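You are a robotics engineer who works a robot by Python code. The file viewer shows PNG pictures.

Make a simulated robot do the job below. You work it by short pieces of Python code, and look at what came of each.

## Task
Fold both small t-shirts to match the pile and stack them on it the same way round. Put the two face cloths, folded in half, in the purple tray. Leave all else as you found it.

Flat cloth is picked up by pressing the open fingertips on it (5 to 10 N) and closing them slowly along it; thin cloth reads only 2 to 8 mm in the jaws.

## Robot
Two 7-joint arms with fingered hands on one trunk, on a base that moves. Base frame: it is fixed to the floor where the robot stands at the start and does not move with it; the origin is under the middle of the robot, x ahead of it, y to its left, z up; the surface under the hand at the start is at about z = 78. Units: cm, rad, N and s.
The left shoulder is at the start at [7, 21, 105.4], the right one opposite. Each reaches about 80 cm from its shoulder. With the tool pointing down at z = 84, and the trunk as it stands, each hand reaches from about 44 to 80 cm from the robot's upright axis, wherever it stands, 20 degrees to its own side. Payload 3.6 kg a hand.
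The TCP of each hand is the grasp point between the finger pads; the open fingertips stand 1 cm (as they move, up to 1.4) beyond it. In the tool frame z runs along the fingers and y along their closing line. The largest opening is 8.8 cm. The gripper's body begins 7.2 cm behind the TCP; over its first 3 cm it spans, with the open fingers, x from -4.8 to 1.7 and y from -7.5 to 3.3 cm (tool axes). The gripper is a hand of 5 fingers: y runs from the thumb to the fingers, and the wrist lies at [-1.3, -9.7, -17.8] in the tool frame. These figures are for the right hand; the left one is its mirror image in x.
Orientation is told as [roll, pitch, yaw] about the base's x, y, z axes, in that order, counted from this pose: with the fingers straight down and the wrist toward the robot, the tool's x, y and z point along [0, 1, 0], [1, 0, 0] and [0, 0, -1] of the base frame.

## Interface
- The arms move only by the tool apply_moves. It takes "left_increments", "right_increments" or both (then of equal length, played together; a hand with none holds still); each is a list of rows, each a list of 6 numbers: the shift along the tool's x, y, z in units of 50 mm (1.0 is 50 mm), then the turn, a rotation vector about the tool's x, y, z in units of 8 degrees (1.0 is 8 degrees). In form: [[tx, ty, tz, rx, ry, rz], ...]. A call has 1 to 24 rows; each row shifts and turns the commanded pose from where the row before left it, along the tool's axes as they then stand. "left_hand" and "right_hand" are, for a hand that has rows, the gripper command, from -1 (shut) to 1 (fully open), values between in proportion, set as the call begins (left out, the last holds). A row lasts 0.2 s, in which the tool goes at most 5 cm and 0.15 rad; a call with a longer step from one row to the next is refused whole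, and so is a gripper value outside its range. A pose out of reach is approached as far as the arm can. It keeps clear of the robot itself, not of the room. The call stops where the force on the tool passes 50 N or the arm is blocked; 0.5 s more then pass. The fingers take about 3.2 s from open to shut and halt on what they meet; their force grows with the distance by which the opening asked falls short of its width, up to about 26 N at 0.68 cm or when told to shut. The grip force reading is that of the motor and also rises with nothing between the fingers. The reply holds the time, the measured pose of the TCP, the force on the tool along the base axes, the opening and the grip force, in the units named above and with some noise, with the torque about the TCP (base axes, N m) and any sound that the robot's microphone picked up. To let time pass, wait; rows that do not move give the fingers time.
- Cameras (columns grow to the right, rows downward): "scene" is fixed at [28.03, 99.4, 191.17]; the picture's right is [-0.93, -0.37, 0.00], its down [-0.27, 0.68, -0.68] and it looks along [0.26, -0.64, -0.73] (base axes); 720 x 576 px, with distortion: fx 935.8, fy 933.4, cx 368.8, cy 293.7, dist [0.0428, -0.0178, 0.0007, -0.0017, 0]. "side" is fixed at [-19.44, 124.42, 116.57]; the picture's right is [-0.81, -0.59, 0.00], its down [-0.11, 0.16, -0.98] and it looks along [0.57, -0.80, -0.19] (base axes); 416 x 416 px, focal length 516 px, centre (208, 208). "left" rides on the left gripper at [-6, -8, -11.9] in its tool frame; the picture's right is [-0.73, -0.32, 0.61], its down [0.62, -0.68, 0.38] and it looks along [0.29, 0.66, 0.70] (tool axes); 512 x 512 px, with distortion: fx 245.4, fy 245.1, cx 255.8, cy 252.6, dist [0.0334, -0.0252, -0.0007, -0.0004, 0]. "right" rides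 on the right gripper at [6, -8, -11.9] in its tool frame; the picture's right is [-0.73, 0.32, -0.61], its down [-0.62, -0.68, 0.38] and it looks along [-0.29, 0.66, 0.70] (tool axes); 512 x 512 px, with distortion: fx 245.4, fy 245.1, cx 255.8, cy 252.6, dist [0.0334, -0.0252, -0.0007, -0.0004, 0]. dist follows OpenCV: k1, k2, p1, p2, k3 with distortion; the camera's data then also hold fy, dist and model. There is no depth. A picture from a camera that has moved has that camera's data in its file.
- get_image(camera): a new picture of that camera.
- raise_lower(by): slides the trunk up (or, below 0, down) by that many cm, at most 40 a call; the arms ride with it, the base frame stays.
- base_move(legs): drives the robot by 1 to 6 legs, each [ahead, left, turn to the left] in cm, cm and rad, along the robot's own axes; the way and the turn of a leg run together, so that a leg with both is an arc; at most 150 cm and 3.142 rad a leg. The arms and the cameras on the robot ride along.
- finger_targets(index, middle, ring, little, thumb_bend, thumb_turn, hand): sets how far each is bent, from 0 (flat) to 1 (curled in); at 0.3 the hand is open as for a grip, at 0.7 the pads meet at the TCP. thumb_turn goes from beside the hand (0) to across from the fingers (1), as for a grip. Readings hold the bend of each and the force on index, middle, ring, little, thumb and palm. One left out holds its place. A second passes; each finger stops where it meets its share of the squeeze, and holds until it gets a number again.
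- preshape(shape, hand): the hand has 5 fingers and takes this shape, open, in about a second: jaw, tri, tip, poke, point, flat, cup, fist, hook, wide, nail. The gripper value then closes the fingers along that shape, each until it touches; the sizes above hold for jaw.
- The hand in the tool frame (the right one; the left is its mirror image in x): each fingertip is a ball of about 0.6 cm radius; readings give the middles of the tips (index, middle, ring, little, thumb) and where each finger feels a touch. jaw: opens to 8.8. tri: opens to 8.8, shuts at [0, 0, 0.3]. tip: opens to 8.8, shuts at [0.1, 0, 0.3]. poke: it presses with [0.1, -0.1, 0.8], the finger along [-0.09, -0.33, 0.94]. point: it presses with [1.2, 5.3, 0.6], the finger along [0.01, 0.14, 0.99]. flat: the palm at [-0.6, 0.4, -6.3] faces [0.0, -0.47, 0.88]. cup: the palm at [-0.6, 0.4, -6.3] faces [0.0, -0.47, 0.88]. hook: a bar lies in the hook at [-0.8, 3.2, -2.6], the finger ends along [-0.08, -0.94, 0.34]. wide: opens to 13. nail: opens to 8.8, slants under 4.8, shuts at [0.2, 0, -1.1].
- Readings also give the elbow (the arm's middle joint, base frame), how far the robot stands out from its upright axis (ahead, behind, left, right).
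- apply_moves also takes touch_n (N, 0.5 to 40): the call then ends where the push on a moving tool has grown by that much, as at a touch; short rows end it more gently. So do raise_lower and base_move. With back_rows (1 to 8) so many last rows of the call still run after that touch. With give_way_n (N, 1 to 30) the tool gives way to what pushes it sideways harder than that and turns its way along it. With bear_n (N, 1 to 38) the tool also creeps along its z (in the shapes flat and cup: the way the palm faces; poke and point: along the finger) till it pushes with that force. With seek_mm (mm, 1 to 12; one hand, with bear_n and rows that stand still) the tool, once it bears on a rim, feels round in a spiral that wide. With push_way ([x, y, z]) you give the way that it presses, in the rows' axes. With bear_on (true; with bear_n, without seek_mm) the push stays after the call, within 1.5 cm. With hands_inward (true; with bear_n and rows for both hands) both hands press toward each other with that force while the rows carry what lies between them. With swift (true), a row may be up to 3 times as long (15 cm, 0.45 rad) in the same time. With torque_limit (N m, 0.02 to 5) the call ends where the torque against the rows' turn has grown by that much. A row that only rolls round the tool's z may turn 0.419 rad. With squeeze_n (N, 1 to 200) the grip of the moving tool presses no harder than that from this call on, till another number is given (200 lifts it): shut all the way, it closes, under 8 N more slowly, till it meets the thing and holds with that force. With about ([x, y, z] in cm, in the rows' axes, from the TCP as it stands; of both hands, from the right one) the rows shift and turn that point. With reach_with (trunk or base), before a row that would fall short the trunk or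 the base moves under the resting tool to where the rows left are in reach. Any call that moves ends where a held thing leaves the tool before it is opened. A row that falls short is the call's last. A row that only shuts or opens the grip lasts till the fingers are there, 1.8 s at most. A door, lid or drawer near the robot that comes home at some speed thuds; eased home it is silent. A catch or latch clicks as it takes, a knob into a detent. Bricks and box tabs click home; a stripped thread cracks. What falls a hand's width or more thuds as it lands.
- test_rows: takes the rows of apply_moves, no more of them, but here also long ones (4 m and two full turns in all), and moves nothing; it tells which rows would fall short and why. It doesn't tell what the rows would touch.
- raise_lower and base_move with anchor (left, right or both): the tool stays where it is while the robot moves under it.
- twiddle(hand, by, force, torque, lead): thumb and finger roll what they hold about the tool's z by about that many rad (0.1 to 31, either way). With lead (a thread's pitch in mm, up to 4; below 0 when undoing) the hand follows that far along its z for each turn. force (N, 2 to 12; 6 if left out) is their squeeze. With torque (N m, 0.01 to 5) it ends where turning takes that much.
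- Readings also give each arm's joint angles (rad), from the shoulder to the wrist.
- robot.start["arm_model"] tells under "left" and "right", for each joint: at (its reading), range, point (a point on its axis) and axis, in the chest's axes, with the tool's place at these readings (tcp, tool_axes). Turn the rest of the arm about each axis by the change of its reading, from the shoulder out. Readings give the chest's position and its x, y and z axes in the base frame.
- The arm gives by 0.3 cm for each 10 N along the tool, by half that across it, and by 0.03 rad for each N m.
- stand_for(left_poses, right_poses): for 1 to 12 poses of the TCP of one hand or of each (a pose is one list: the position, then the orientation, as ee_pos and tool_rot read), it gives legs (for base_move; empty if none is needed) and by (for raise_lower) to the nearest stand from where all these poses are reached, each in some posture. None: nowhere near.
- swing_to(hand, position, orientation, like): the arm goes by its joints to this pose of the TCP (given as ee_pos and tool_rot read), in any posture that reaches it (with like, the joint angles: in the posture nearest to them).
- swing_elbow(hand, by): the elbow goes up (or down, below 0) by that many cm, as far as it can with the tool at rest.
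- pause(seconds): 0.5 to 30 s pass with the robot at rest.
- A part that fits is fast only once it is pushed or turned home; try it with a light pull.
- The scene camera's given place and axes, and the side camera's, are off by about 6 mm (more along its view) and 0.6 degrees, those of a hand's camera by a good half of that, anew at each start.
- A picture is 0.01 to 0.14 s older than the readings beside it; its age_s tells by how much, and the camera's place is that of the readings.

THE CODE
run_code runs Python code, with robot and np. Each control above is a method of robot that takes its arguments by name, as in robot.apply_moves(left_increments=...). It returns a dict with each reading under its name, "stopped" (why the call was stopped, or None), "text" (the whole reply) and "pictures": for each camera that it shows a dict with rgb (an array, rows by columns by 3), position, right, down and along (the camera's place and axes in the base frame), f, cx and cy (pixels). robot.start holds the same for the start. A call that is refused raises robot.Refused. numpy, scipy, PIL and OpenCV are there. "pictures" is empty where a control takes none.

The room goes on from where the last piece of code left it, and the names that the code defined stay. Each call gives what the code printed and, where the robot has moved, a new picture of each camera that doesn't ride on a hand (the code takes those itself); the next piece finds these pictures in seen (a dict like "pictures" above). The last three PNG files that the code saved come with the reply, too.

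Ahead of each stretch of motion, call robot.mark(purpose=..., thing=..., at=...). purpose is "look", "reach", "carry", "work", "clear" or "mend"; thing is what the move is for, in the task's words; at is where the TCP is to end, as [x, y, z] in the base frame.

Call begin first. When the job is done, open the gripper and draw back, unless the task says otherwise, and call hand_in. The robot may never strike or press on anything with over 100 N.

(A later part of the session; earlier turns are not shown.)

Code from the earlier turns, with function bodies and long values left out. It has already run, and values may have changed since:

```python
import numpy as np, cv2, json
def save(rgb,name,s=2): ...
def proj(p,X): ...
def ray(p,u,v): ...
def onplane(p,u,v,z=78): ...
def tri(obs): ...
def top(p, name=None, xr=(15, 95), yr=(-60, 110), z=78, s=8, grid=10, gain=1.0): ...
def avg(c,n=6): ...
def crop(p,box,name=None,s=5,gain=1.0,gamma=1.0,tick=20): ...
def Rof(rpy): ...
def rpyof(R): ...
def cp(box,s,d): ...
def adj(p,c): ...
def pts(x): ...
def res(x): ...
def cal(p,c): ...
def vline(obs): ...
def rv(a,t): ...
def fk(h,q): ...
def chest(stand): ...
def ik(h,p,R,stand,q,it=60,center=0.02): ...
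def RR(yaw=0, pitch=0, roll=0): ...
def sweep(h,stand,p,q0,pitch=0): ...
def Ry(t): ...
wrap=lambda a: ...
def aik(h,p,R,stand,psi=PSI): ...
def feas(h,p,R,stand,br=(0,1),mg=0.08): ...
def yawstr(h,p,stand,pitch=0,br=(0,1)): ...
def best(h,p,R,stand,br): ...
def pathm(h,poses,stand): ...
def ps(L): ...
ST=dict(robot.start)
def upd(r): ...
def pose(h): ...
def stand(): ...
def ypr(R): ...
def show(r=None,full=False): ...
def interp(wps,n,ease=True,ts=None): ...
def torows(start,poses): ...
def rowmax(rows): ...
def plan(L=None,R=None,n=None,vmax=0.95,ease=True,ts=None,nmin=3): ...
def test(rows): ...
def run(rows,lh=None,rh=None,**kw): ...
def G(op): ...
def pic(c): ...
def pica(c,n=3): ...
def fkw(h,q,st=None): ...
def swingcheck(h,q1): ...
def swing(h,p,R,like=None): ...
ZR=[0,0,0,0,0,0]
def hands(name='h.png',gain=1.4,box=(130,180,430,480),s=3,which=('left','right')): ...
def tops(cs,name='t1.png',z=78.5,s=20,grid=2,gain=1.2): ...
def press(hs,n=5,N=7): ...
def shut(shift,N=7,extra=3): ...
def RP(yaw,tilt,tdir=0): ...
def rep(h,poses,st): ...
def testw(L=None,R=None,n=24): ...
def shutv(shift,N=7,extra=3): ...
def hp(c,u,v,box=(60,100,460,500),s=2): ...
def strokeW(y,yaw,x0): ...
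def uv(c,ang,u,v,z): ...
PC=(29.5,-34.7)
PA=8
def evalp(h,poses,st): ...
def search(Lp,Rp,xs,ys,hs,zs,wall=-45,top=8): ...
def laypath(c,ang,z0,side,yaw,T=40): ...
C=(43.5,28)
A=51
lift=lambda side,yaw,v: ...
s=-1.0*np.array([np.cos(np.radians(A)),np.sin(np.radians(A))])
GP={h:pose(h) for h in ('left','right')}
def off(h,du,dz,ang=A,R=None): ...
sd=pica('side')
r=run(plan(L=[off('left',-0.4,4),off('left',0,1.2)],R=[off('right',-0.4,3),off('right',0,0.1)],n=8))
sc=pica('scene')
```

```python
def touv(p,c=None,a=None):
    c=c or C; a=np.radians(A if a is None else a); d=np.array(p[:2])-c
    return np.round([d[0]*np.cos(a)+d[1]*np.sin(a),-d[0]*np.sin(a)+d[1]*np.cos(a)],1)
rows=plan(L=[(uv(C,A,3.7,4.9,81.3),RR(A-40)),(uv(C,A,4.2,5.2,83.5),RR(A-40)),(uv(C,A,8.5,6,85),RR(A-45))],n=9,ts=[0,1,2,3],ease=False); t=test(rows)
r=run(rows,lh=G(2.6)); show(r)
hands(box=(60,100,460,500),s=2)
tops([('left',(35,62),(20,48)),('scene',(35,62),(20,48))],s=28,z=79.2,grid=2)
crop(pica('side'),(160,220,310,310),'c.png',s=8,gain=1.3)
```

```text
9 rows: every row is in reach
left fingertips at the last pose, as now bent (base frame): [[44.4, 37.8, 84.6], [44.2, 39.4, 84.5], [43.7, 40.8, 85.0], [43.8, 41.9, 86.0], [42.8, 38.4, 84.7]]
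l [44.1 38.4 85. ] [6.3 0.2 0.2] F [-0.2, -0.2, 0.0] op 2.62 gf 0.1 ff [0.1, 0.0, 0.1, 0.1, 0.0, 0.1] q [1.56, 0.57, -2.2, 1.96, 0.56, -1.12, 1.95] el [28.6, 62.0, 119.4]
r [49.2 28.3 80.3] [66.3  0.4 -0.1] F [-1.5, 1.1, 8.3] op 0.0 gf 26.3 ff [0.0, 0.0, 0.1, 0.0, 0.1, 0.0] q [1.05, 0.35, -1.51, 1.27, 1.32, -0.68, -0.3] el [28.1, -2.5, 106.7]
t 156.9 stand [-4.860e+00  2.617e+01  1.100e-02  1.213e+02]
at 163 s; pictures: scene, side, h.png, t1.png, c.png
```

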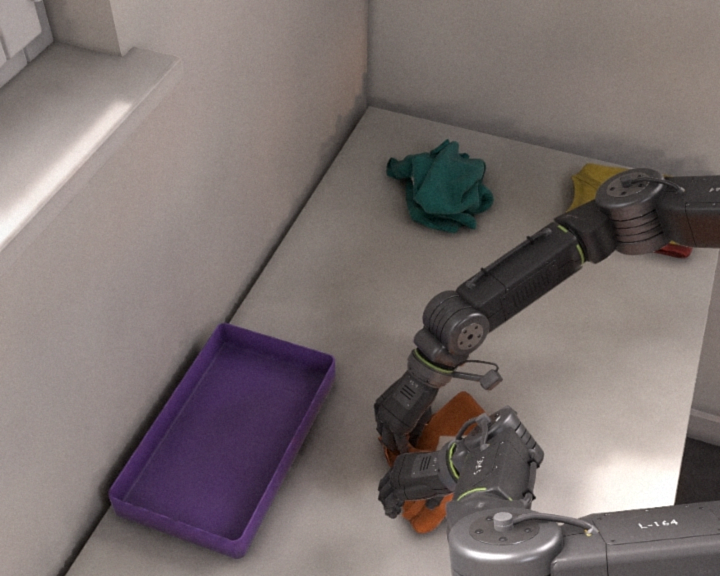

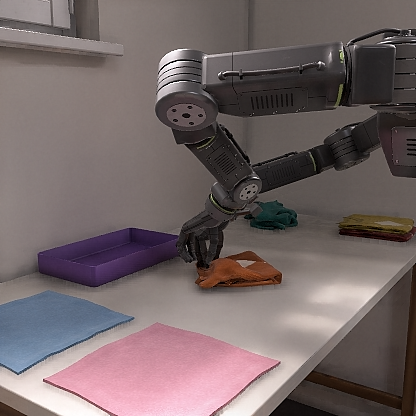

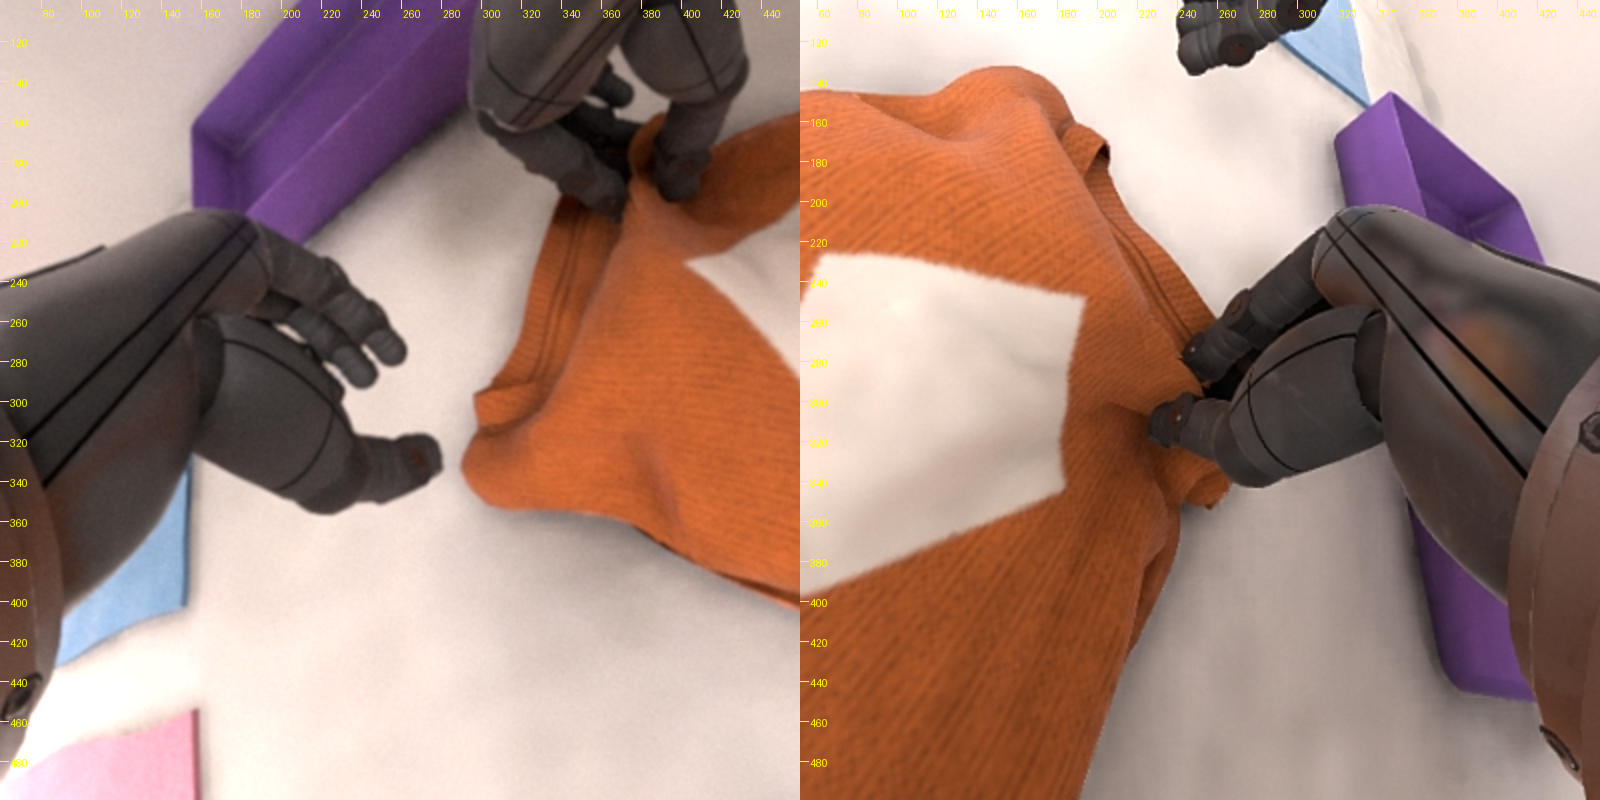

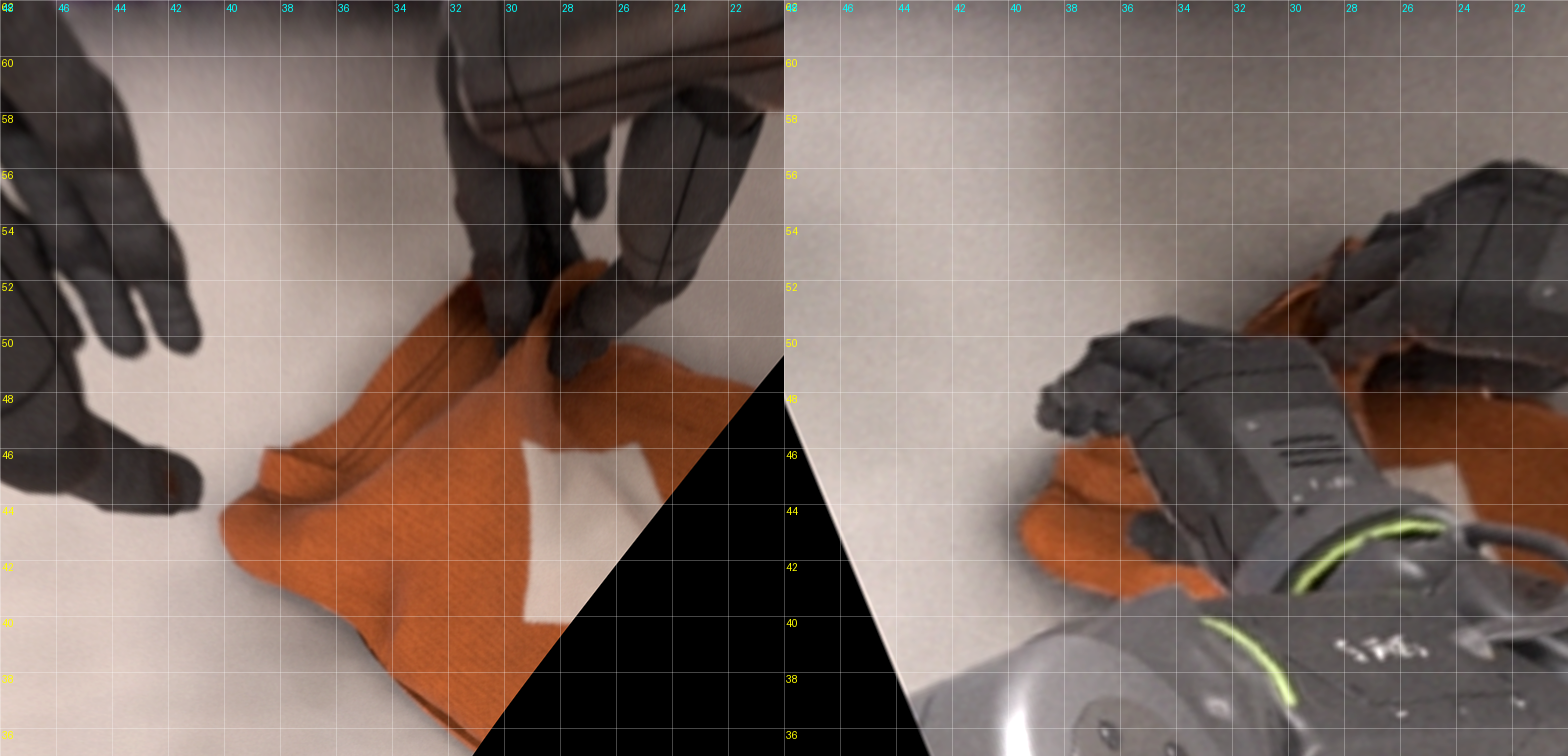

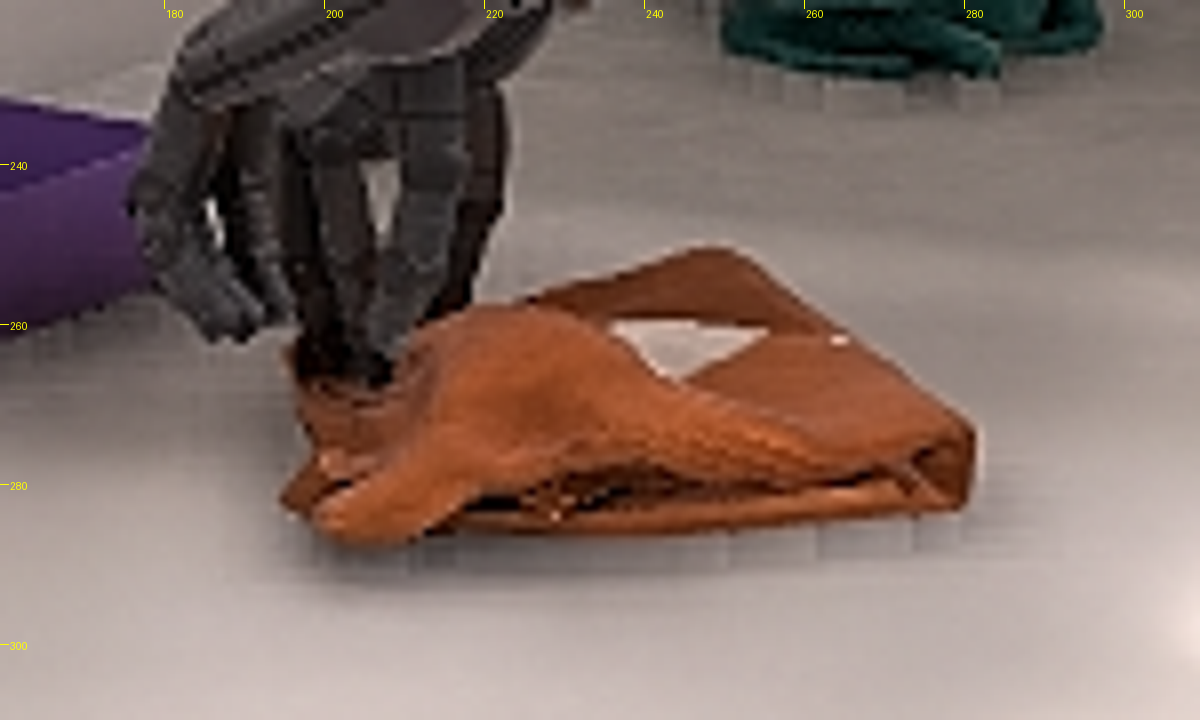

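```python
robot.mark(purpose='mend',thing='orange t-shirt, draw the buckle out',at=[55,22.5,80.6])
p,R=pose('right')
d=np.array([0.777,-0.629,0]); e=np.array([0.629,0.777,0])
rows=plan(R=[(p+d*1.5+[0,0,1.6],RR(65)),(p+d*6+e*0.3+[0,0,1.8],RR(56)),(p+d*8.5+e*0.3+[0,0,0.5],RR(50))],L=[([46,38,86],RR(-5))]*1+[([48.5,36,86],RR(-12))]*2,n=12,ts=[0,1,2.5,3.5]); t=test(rows)
if 'short' not in t:
    r=run(rows); show(r)
    hands(box=(60,100,460,500),s=2)
    tops([('left',(28,62),(10,44)),('scene',(28,62),(10,44))],s=23,z=79.2,grid=2)
    crop(pica('side'),(160,220,310,310),'c.png',s=8,gain=1.3)
```

```text
12 rows: every row is in reach
left fingertips at the last pose, as now bent (base frame): [[50.3, 35.1, 85.7], [50.6, 36.4, 85.7], [50.9, 37.8, 86.0], [51.3, 39.0, 87.1], [46.6, 36.4, 85.8]]
right fingertips at the last pose, as now bent (base frame): [[55.9, 24.0, 80.1], [56.9, 22.8, 80.1], [57.6, 21.6, 80.6], [58.7, 20.9, 81.6], [55.0, 22.5, 80.4]]
l [48.5 35.9 86. ] [-12.1   0.1  -0.5] F [-0.1, 0.4, 0.1] op 2.62 gf 0.0 ff [0.1, 0.0, 0.0, 0.0, 0.0, 0.0] q [1.57, 0.56, -2.15, 1.79, 0.63, -0.82, 1.56] el [28.9, 61.6, 119.9]
r [56.  23.1 80.7] [49.9 -0.  -0.1] F [-1.6, 0.8, 3.6] op 0.0 gf 25.6 ff [0.0, 0.0, 0.0, 0.0, 0.0, 0.0] q [1.07, 0.35, -1.45, 1.08, 1.28, -0.66, -0.17] el [28.5, -2.3, 107.5]
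t 165.5 stand [-4.7800e+00  2.6170e+01  1.1000e-02  1.2146e+02]
at 169 s; pictures: scene, side, h.png, t1.png, c.png
```

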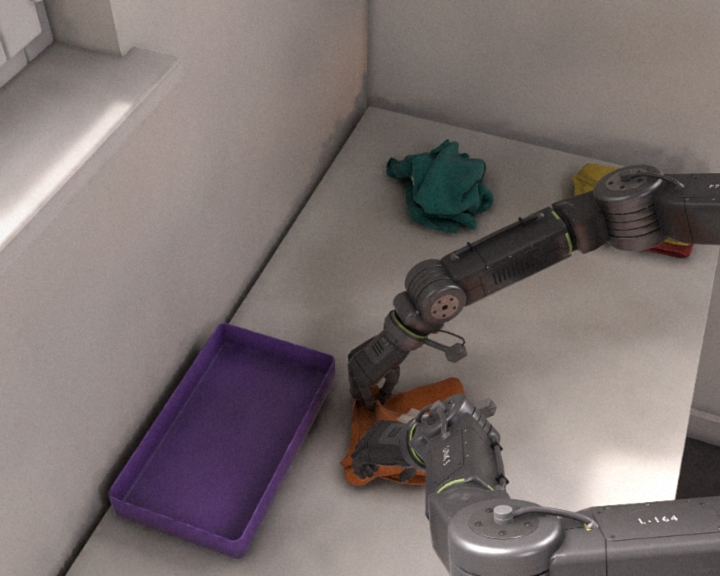

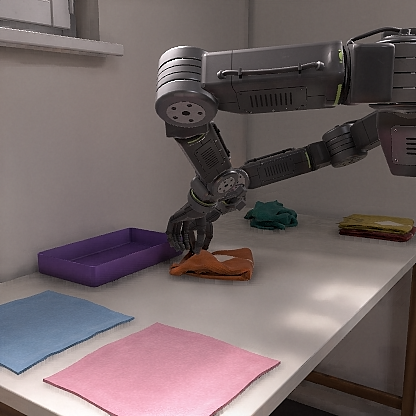

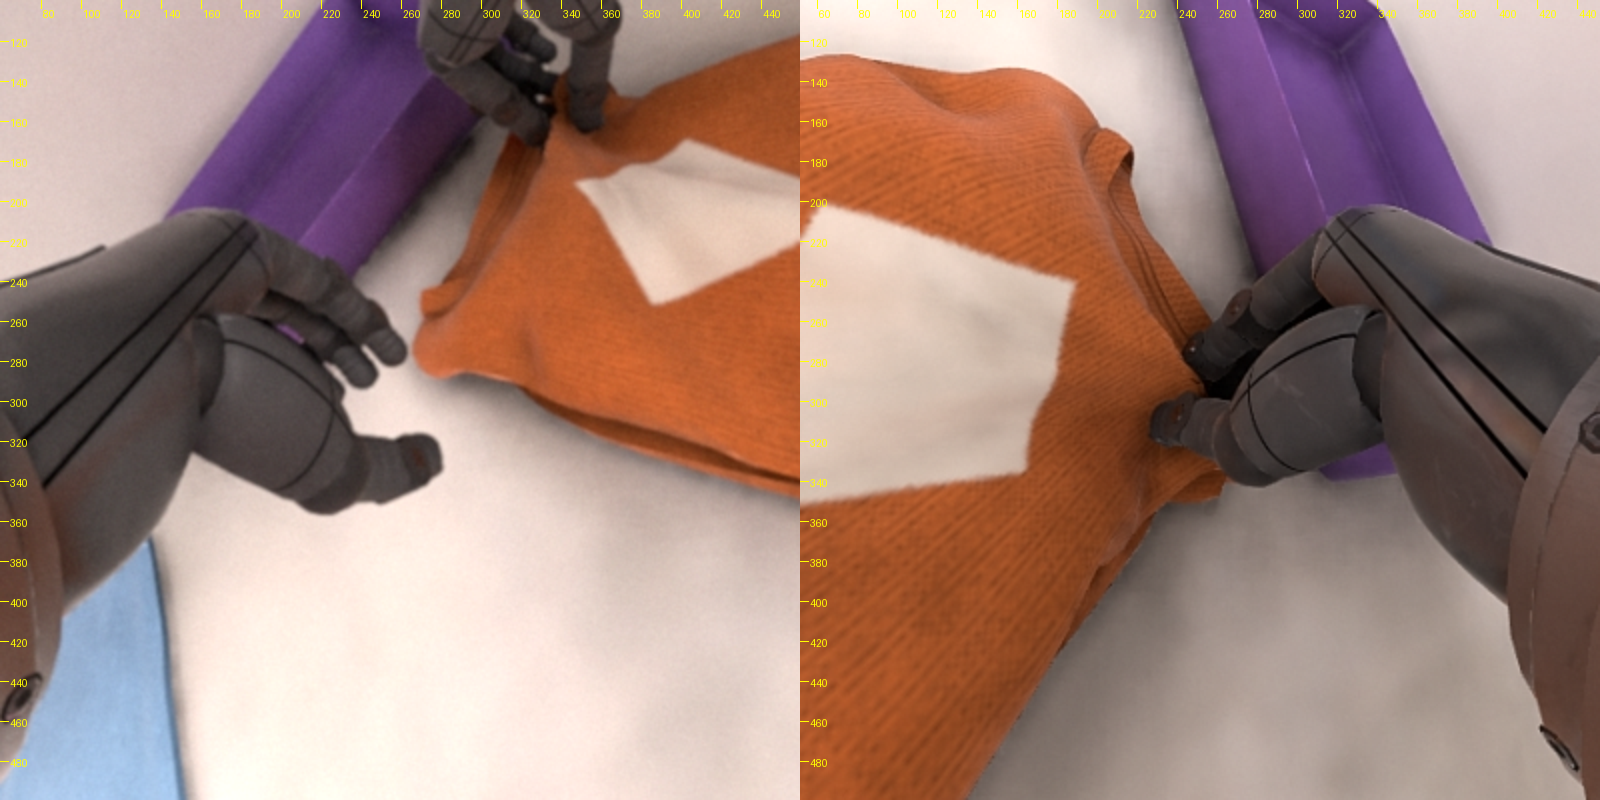

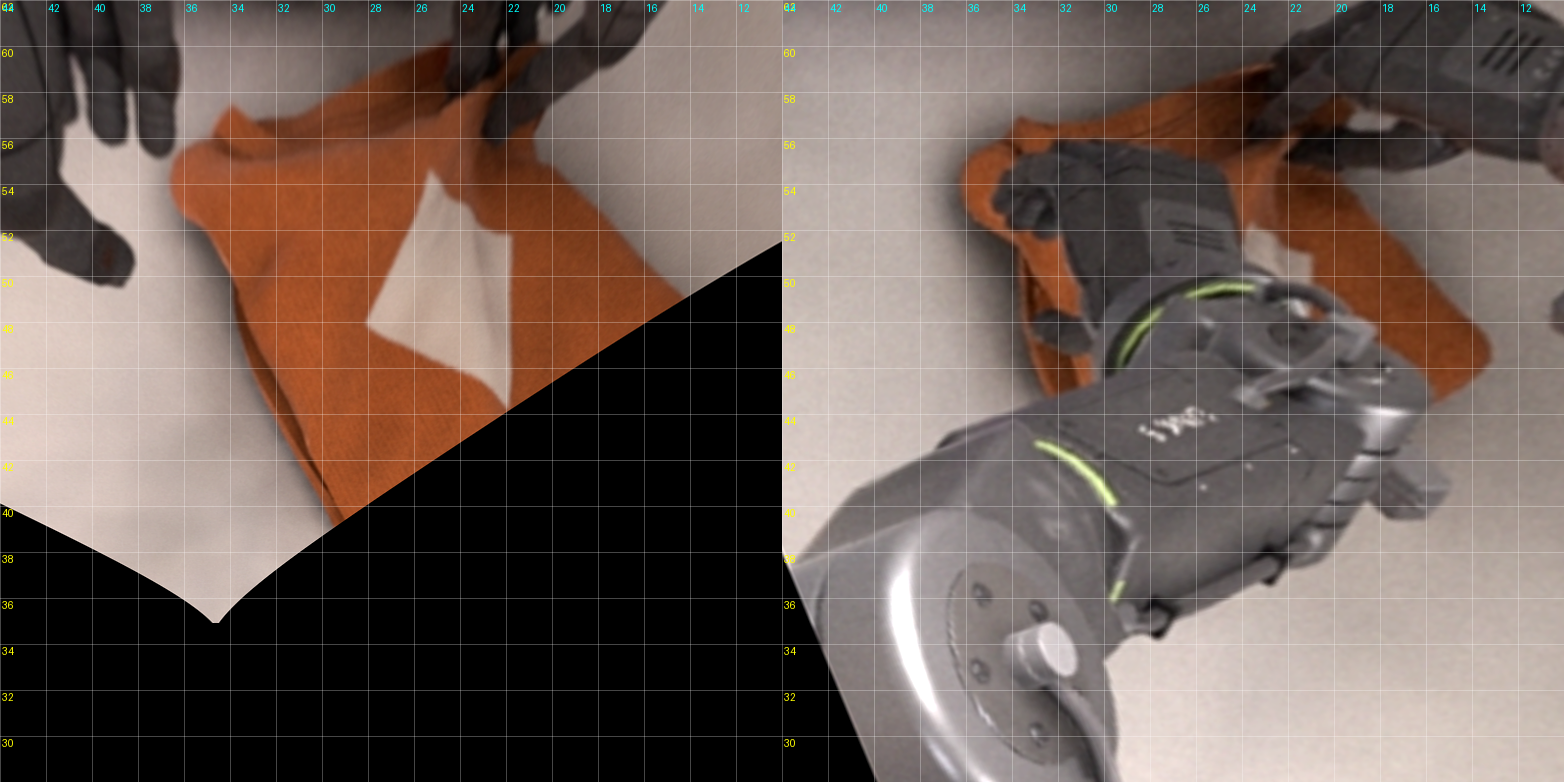

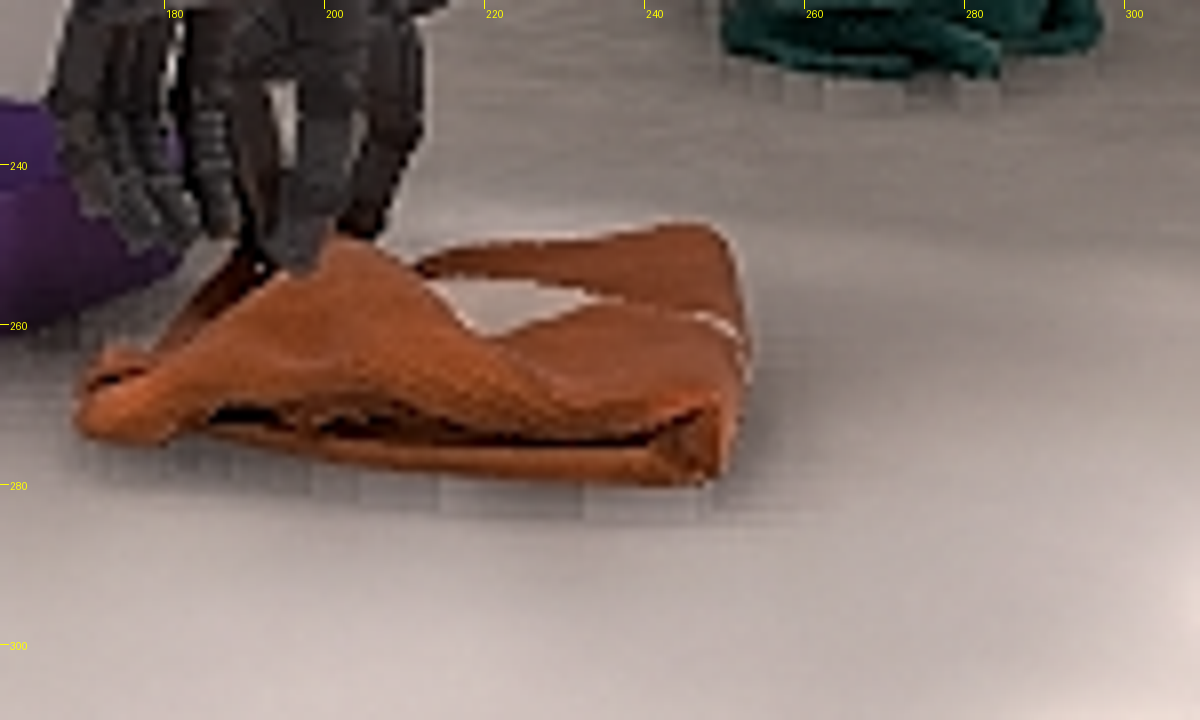

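```python
robot.mark(purpose='mend',thing='orange t-shirt, spread the pinch flat',at=[56,23.1,80])
r=upd(robot.apply_moves(right_increments=[ZR]*11,right_hand=G(5.4),bear_n=4)); show(r)
rows=plan(R=[([56,23.1,83],RR(50)),([53,15,87],RR(55))],n=7)
r=run(rows); show(r)
hands(box=(60,100,460,500),s=2)
tops([('left',(28,62),(10,44)),('right',(28,62),(10,44))],s=23,z=79.6,grid=2)
crop(pica('side'),(160,220,310,310),'c.png',s=8,gain=1.3)
```

```text
l [48.5 35.9 86. ] [-12.1   0.1  -0.5] F [0.1, 0.7, -0.2] op 2.62 gf 0.1 ff [0.0, 0.0, 0.1, 0.1, 0.0, 0.1] q [1.57, 0.56, -2.15, 1.79, 0.63, -0.82, 1.56] el [28.9, 61.6, 119.9]
r [56.  23.2 79.8] [49.9 -0.1 -0.1] F [0.7, 0.9, 3.9] op 3.13 gf 0.6 ff [0.0, 0.0, 0.1, 0.1, 0.1, 0.0] q [1.06, 0.34, -1.45, 1.05, 1.29, -0.65, -0.19] el [28.4, -2.0, 107.1]
t 172.2 stand [-4.7500e+00  2.6170e+01  1.1000e-02  1.2146e+02]
l [48.6 35.9 86. ] [-12.1  -0.   -0.5] F [-0.2, 0.6, -0.1] op 2.62 gf 0.1 ff [0.1, 0.0, 0.0, 0.0, 0.0, 0.0] q [1.57, 0.56, -2.15, 1.79, 0.63, -0.82, 1.56] el [28.9, 61.7, 119.9]
r [53.  15.  86.9] [55.1 -0.   0. ] F [0.4, 1.3, 0.6] op 5.24 gf 0.0 ff [0.0, 0.0, 0.0, 0.1, 0.0, 0.0] q [1.12, 0.67, -1.41, 1.43, 1.41, -0.77, -0.28] el [25.7, -11.5, 110.7]
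t 174.1 stand [-4.7100e+00  2.6100e+01  1.1000e-02  1.2141e+02]
at 174 s; pictures: scene, side, h.png, t1.png, c.png
```

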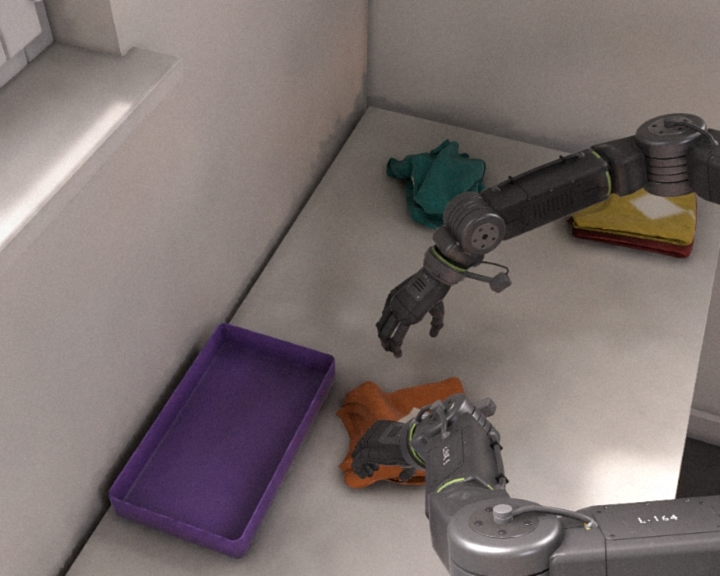

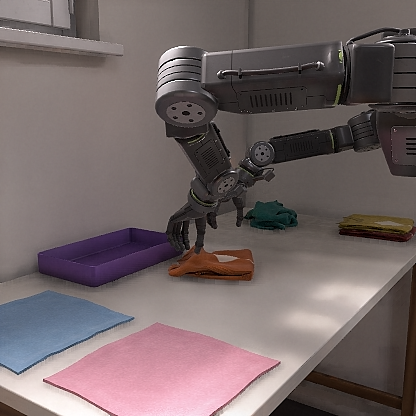

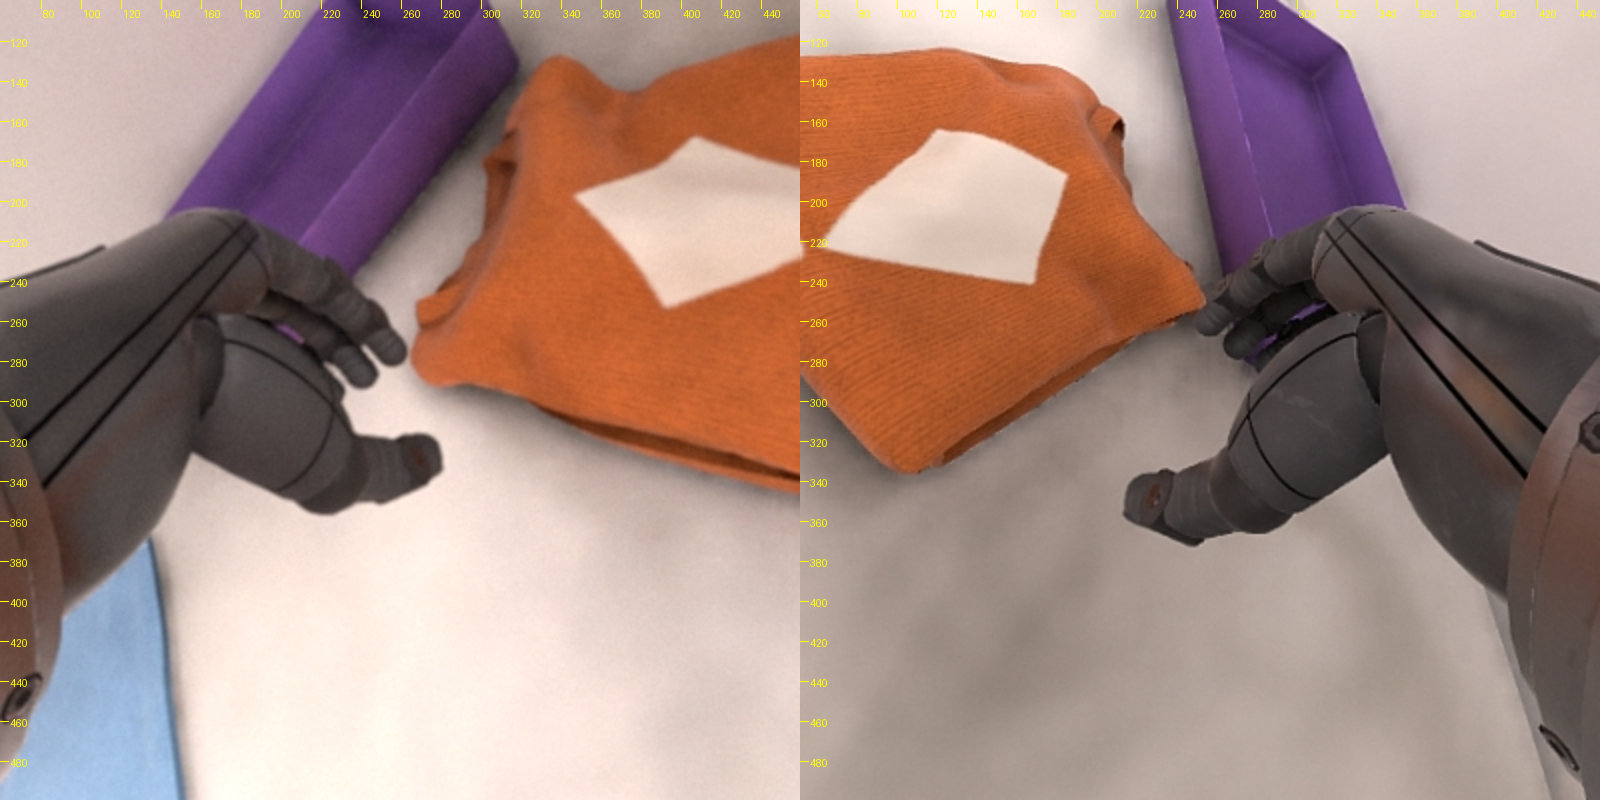

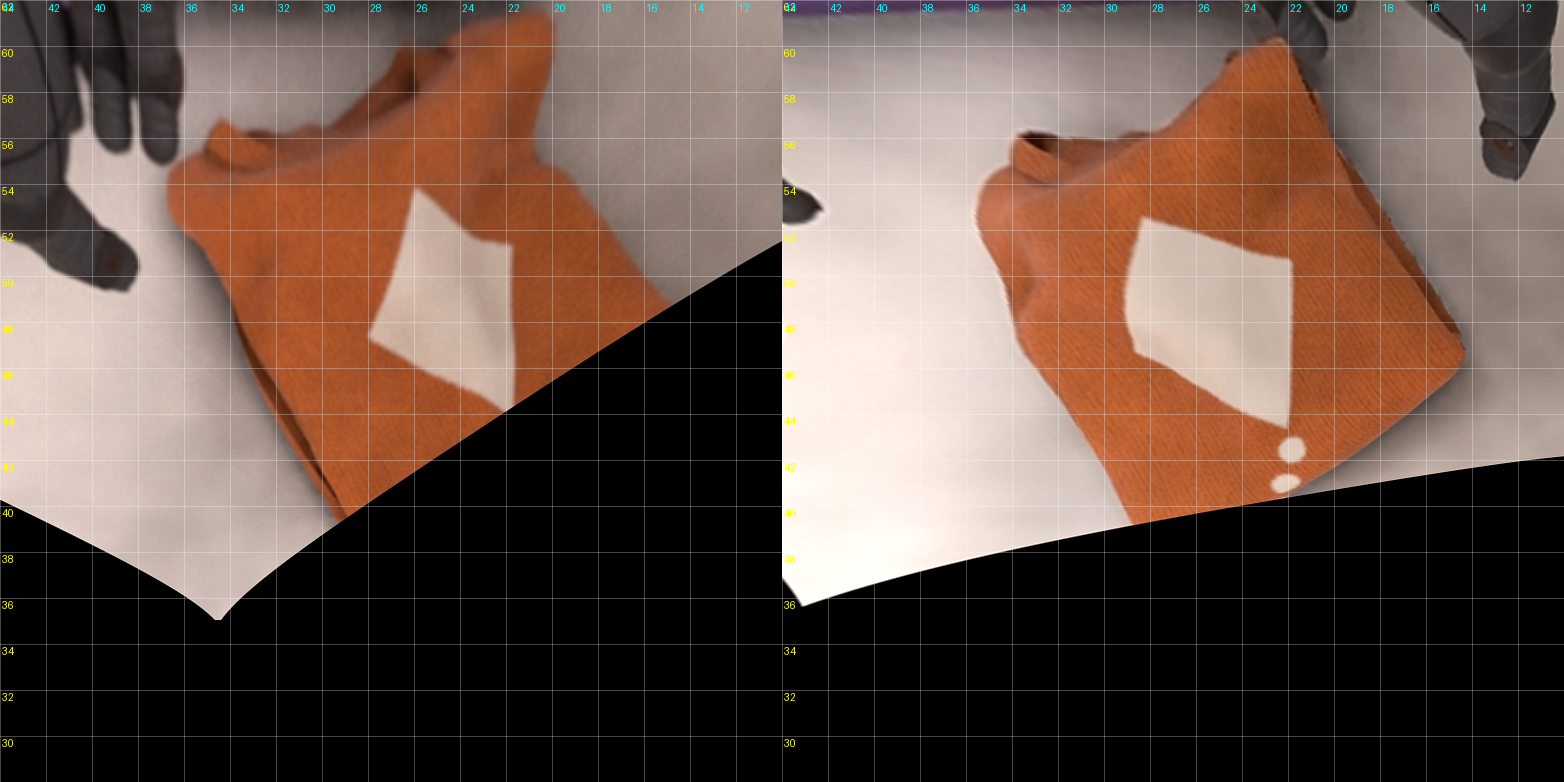

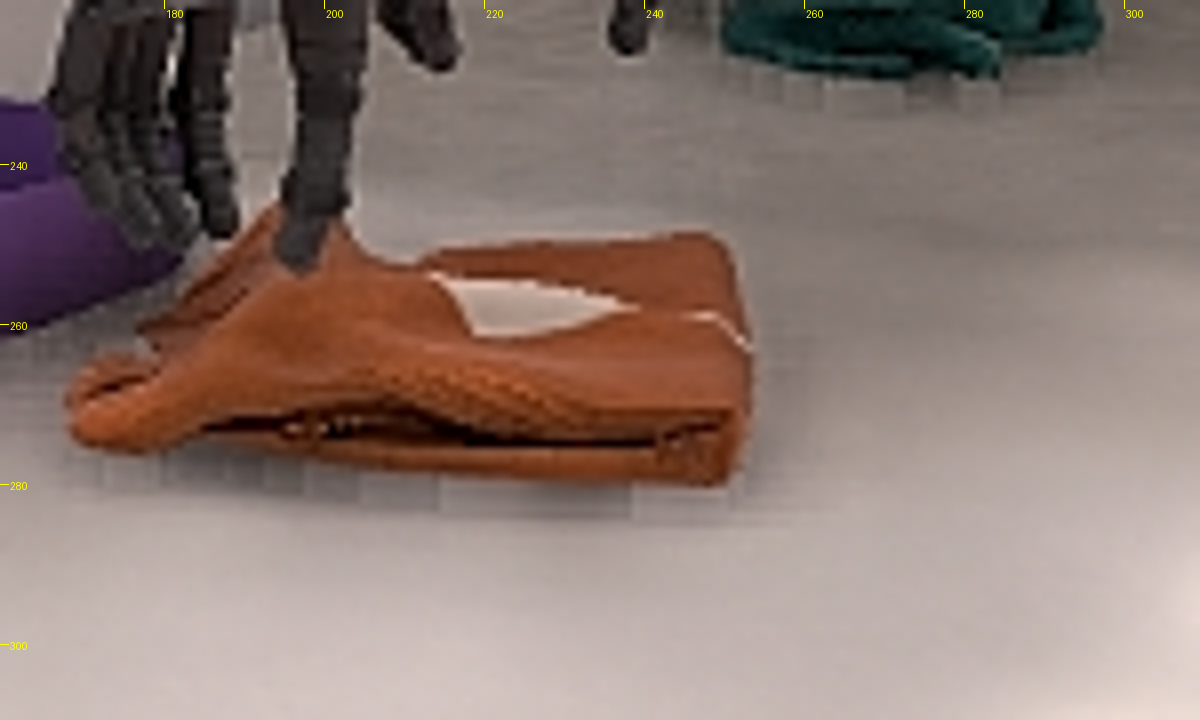

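```python
def lay2(c,ang,z0,side,yaw,T=0):
    return [(uv(c,ang,u,side*4.5,z0+h),RP(ang+yaw,t,ang)) for u,h,t in ((13,19,0),(7,16.5,0),(-2,11,T/2),(-8.5,2,T))]
for yl,yr,T in ((-35,15,10),(-40,10,10),(-40,10,20)):
    print(yl,yr,T); search(lay2(PC,PA,81.4,1,yl,T),lay2(PC,PA,81.4,-1,yr,T),(-15,-10,-5,0),(2,5,8,12),(-0.5,-0.6,-0.7,-0.8,-0.9),(121.4,126),top=4)
C=(49.5,26.8);A=37
print(rep('left',lay2(C,A,78.2,1,-35,7),stand()),rep('right',lay2(C,A,78.2,-1,15,7),stand()))
```

```text
-35 15 10
[0.09, 0.09, 0.31, -44.5] (-10, 5, -0.7, 126)
[0.08, 0.08, 0.24, -43.5] (-5, 5, -0.9, 121.4)
[0.08, 0.08, 0.18, -42.6] (-5, 5, -0.9, 126)
[0.05, 0.05, 0.48, -44.2] (-5, 5, -0.8, 126)
-40 10 10
[0.12, 0.12, 0.42, -44.6] (-10, 5, -0.7, 126)
[0.1, 0.1, 0.3, -43.6] (-5, 5, -0.9, 121.4)
[0.08, 0.08, 0.61, -42.8] (-10, 8, -0.6, 126)
[0.08, 0.08, 0.27, -42.8] (-5, 5, -0.9, 126)
-40 10 20
[0.08, 0.08, 0.42, -44.7] (-10, 5, -0.7, 126)
[0.06, 0.06, 0.27, -42.9] (-5, 5, -0.9, 126)
[0.04, 0.04, 0.51, -44.4] (-5, 5, -0.8, 126)
[0.03, 0.03, 0.61, -42.9] (-10, 8, -0.6, 126)
['0.49 e[30, 60, 126]', '0.41 e[30, 59, 125]', '0.26 e[32, 53, 124]', '0.17 e[4, 40, 92]'] ['0.43 e[33, 7, 118]', '0.70 e[32, -1, 120]', '0.80 e[29, -10, 116]', '0.83 e[21, -13, 105]']
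at 174 s; pictures: none, as the robot has not moved
```

```python
for yl,yr,T in ((-155,5,7),(-170,5,7)):
    print(yl,yr,T); search(lay2(PC,PA,81.4,1,yl,T),lay2(PC,PA,81.4,-1,yr,T),(-15,-10,-5,0),(5,8,12),(-0.4,-0.5,-0.6,-0.7,-0.8),(121.4,),top=6)
    print(rep('left',lay2(C,A,78.2,1,yl,7),stand()),rep('right',lay2(C,A,78.2,-1,yr,7),stand()))
F=(41.7,20.85)
Lw=[([43,34,87],RR(-60)),(uv(F,A,1.6,4.8,84.5),RP(A-160,7,A))]
Rw=[([48,15,86],RR(48)),(uv(F,A,1.7,-4.6,84.5),RP(A+5,7,A))]
rows=plan(L=Lw,R=Rw,n=16); t=test(rows)
t2=testw(L=Lw+[(uv(F,A,u,4.8,z),RP(A-160,7,A)) for u,z in ((1.6,80),(4,88),(12,99))],R=Rw+[(uv(F,A,u,-4.6,z),RP(A+5,7,A)) for u,z in ((1.6,80),(4,88),(12,99))],n=20)
```

```text
-155 5 7
[0.36, 0.36, 0.66, -42.3] (0, 8, -0.8, 121.4)
[0.31, 0.31, 0.66, -43.2] (0, 8, -0.7, 121.4)
[0.31, 0.31, 0.55, -45.0] (-5, 5, -0.8, 121.4)
[0.3, 0.3, 0.63, -38.2] (0, 12, -0.8, 121.4)
[0.26, 0.26, 0.52, -42.0] (-5, 8, -0.8, 121.4)
[0.24, 0.24, 0.64, -43.9] (0, 8, -0.6, 121.4)
['far', '0.11 e[32, 53, 121]', '0.46 e[32, 55, 120]', '0.62 e[31, 54, 113]'] ['0.47 e[33, 6, 118]', '0.70 e[32, -1, 120]', '0.77 e[29, -10, 116]', '0.78 e[21, -13, 105]']
-170 5 7
[0.18, 0.18, 0.66, -42.3] (0, 8, -0.8, 121.4)
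[0.11, 0.11, 0.66, -43.2] (0, 8, -0.7, 121.4)
[0.11, 0.11, 0.55, -45.0] (-5, 5, -0.8, 121.4)
[0.07, 0.07, 0.63, -38.2] (0, 12, -0.8, 121.4)
[0.04, 0.04, 0.52, -42.0] (-5, 8, -0.8, 121.4)
[-0.01, -0.01, 0.64, -43.9] (0, 8, -0.6, 121.4)
['far', '-0.12 e[33, 47, 121]', '0.31 e[32, 52, 121]', '0.48 e[31, 51, 114]'] ['0.47 e[33, 6, 118]', '0.70 e[32, -1, 120]', '0.77 e[29, -10, 116]', '0.78 e[21, -13, 105]']
17 rows: every row is in reach
left fingertips at the last pose, as now bent (base frame): [[38.6, 24.4, 83.9], [39.8, 23.7, 84.0], [40.9, 22.9, 84.3], [41.8, 21.9, 85.5], [41.1, 27.4, 84.5]]
right fingertips at the last pose, as now bent (base frame): [[47.9, 20.8, 84.6], [48.9, 19.7, 84.7], [49.8, 18.7, 85.0], [50.6, 17.9, 86.0], [43.3, 16.0, 83.9]]
every row is in reach
at 174 s; pictures: scene, side
```

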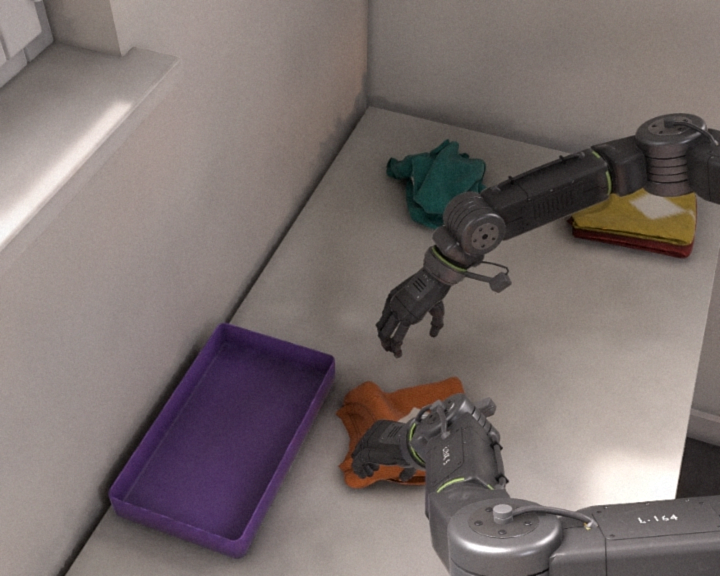

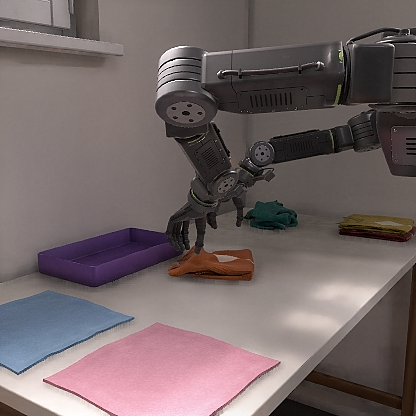

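```python
Lw=[([43,34,87],RR(-60)),(uv(F,A,1.6,5.0,84.5),RP(A-155,7,A))]
rows=plan(L=Lw,R=Rw,n=16)
robot.mark(purpose='reach',thing='orange t-shirt, the closed fold',at=[float(v) for v in uv(F,A,1.6,5,79.6)])
r=run(rows,lh=G(4.4),rh=G(4.4)); show(r)
hands(box=(60,100,460,500),s=2)
tops([('scene',(28,62),(8,42)),('right',(28,62),(8,42))],s=23,z=79.4,grid=2)
crop(pica('side'),(160,220,310,310),'c.png',s=8,gain=1.3)
def tips():
    for h in ('left','right'):
        p,R=pose(h); print(h,np.round(p+np.array(ST[h+'_fingertips'])@R.T,1).tolist())
tips()
```

```text
l [40.  25.8 84.4] [-118.    -6.7    3.1] F [0.0, 0.7, -0.1] op 4.39 gf 0.0 ff [0.1, 0.0, 0.0, 0.1, 0.1, 0.0] q [1.46, 0.34, -2.0, 1.49, 2.02, -0.78, -1.22] el [31.1, 55.3, 116.8]
r [45.8 18.2 84.5] [41.8  6.9 -0.4] F [0.5, -0.1, -0.4] op 4.35 gf 0.0 ff [0.1, 0.1, 0.0, 0.0, 0.1, 0.1] q [0.89, 0.77, -1.36, 1.83, 0.68, -0.72, 0.51] el [21.2, -14.1, 106.8]
t 178.7 stand [-4.740e+00  2.606e+01  1.100e-02  1.214e+02]
left [[38.3, 23.6, 83.8], [39.5, 23.0, 83.9], [40.6, 22.2, 84.2], [41.7, 21.3, 85.4], [41.4, 28.3, 84.6]]
right [[47.5, 20.5, 84.6], [48.4, 19.5, 84.6], [49.3, 18.4, 84.9], [50.2, 17.5, 85.9], [43.6, 16.4, 83.9]]
at 179 s; pictures: scene, side, h.png, t1.png, c.png
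```

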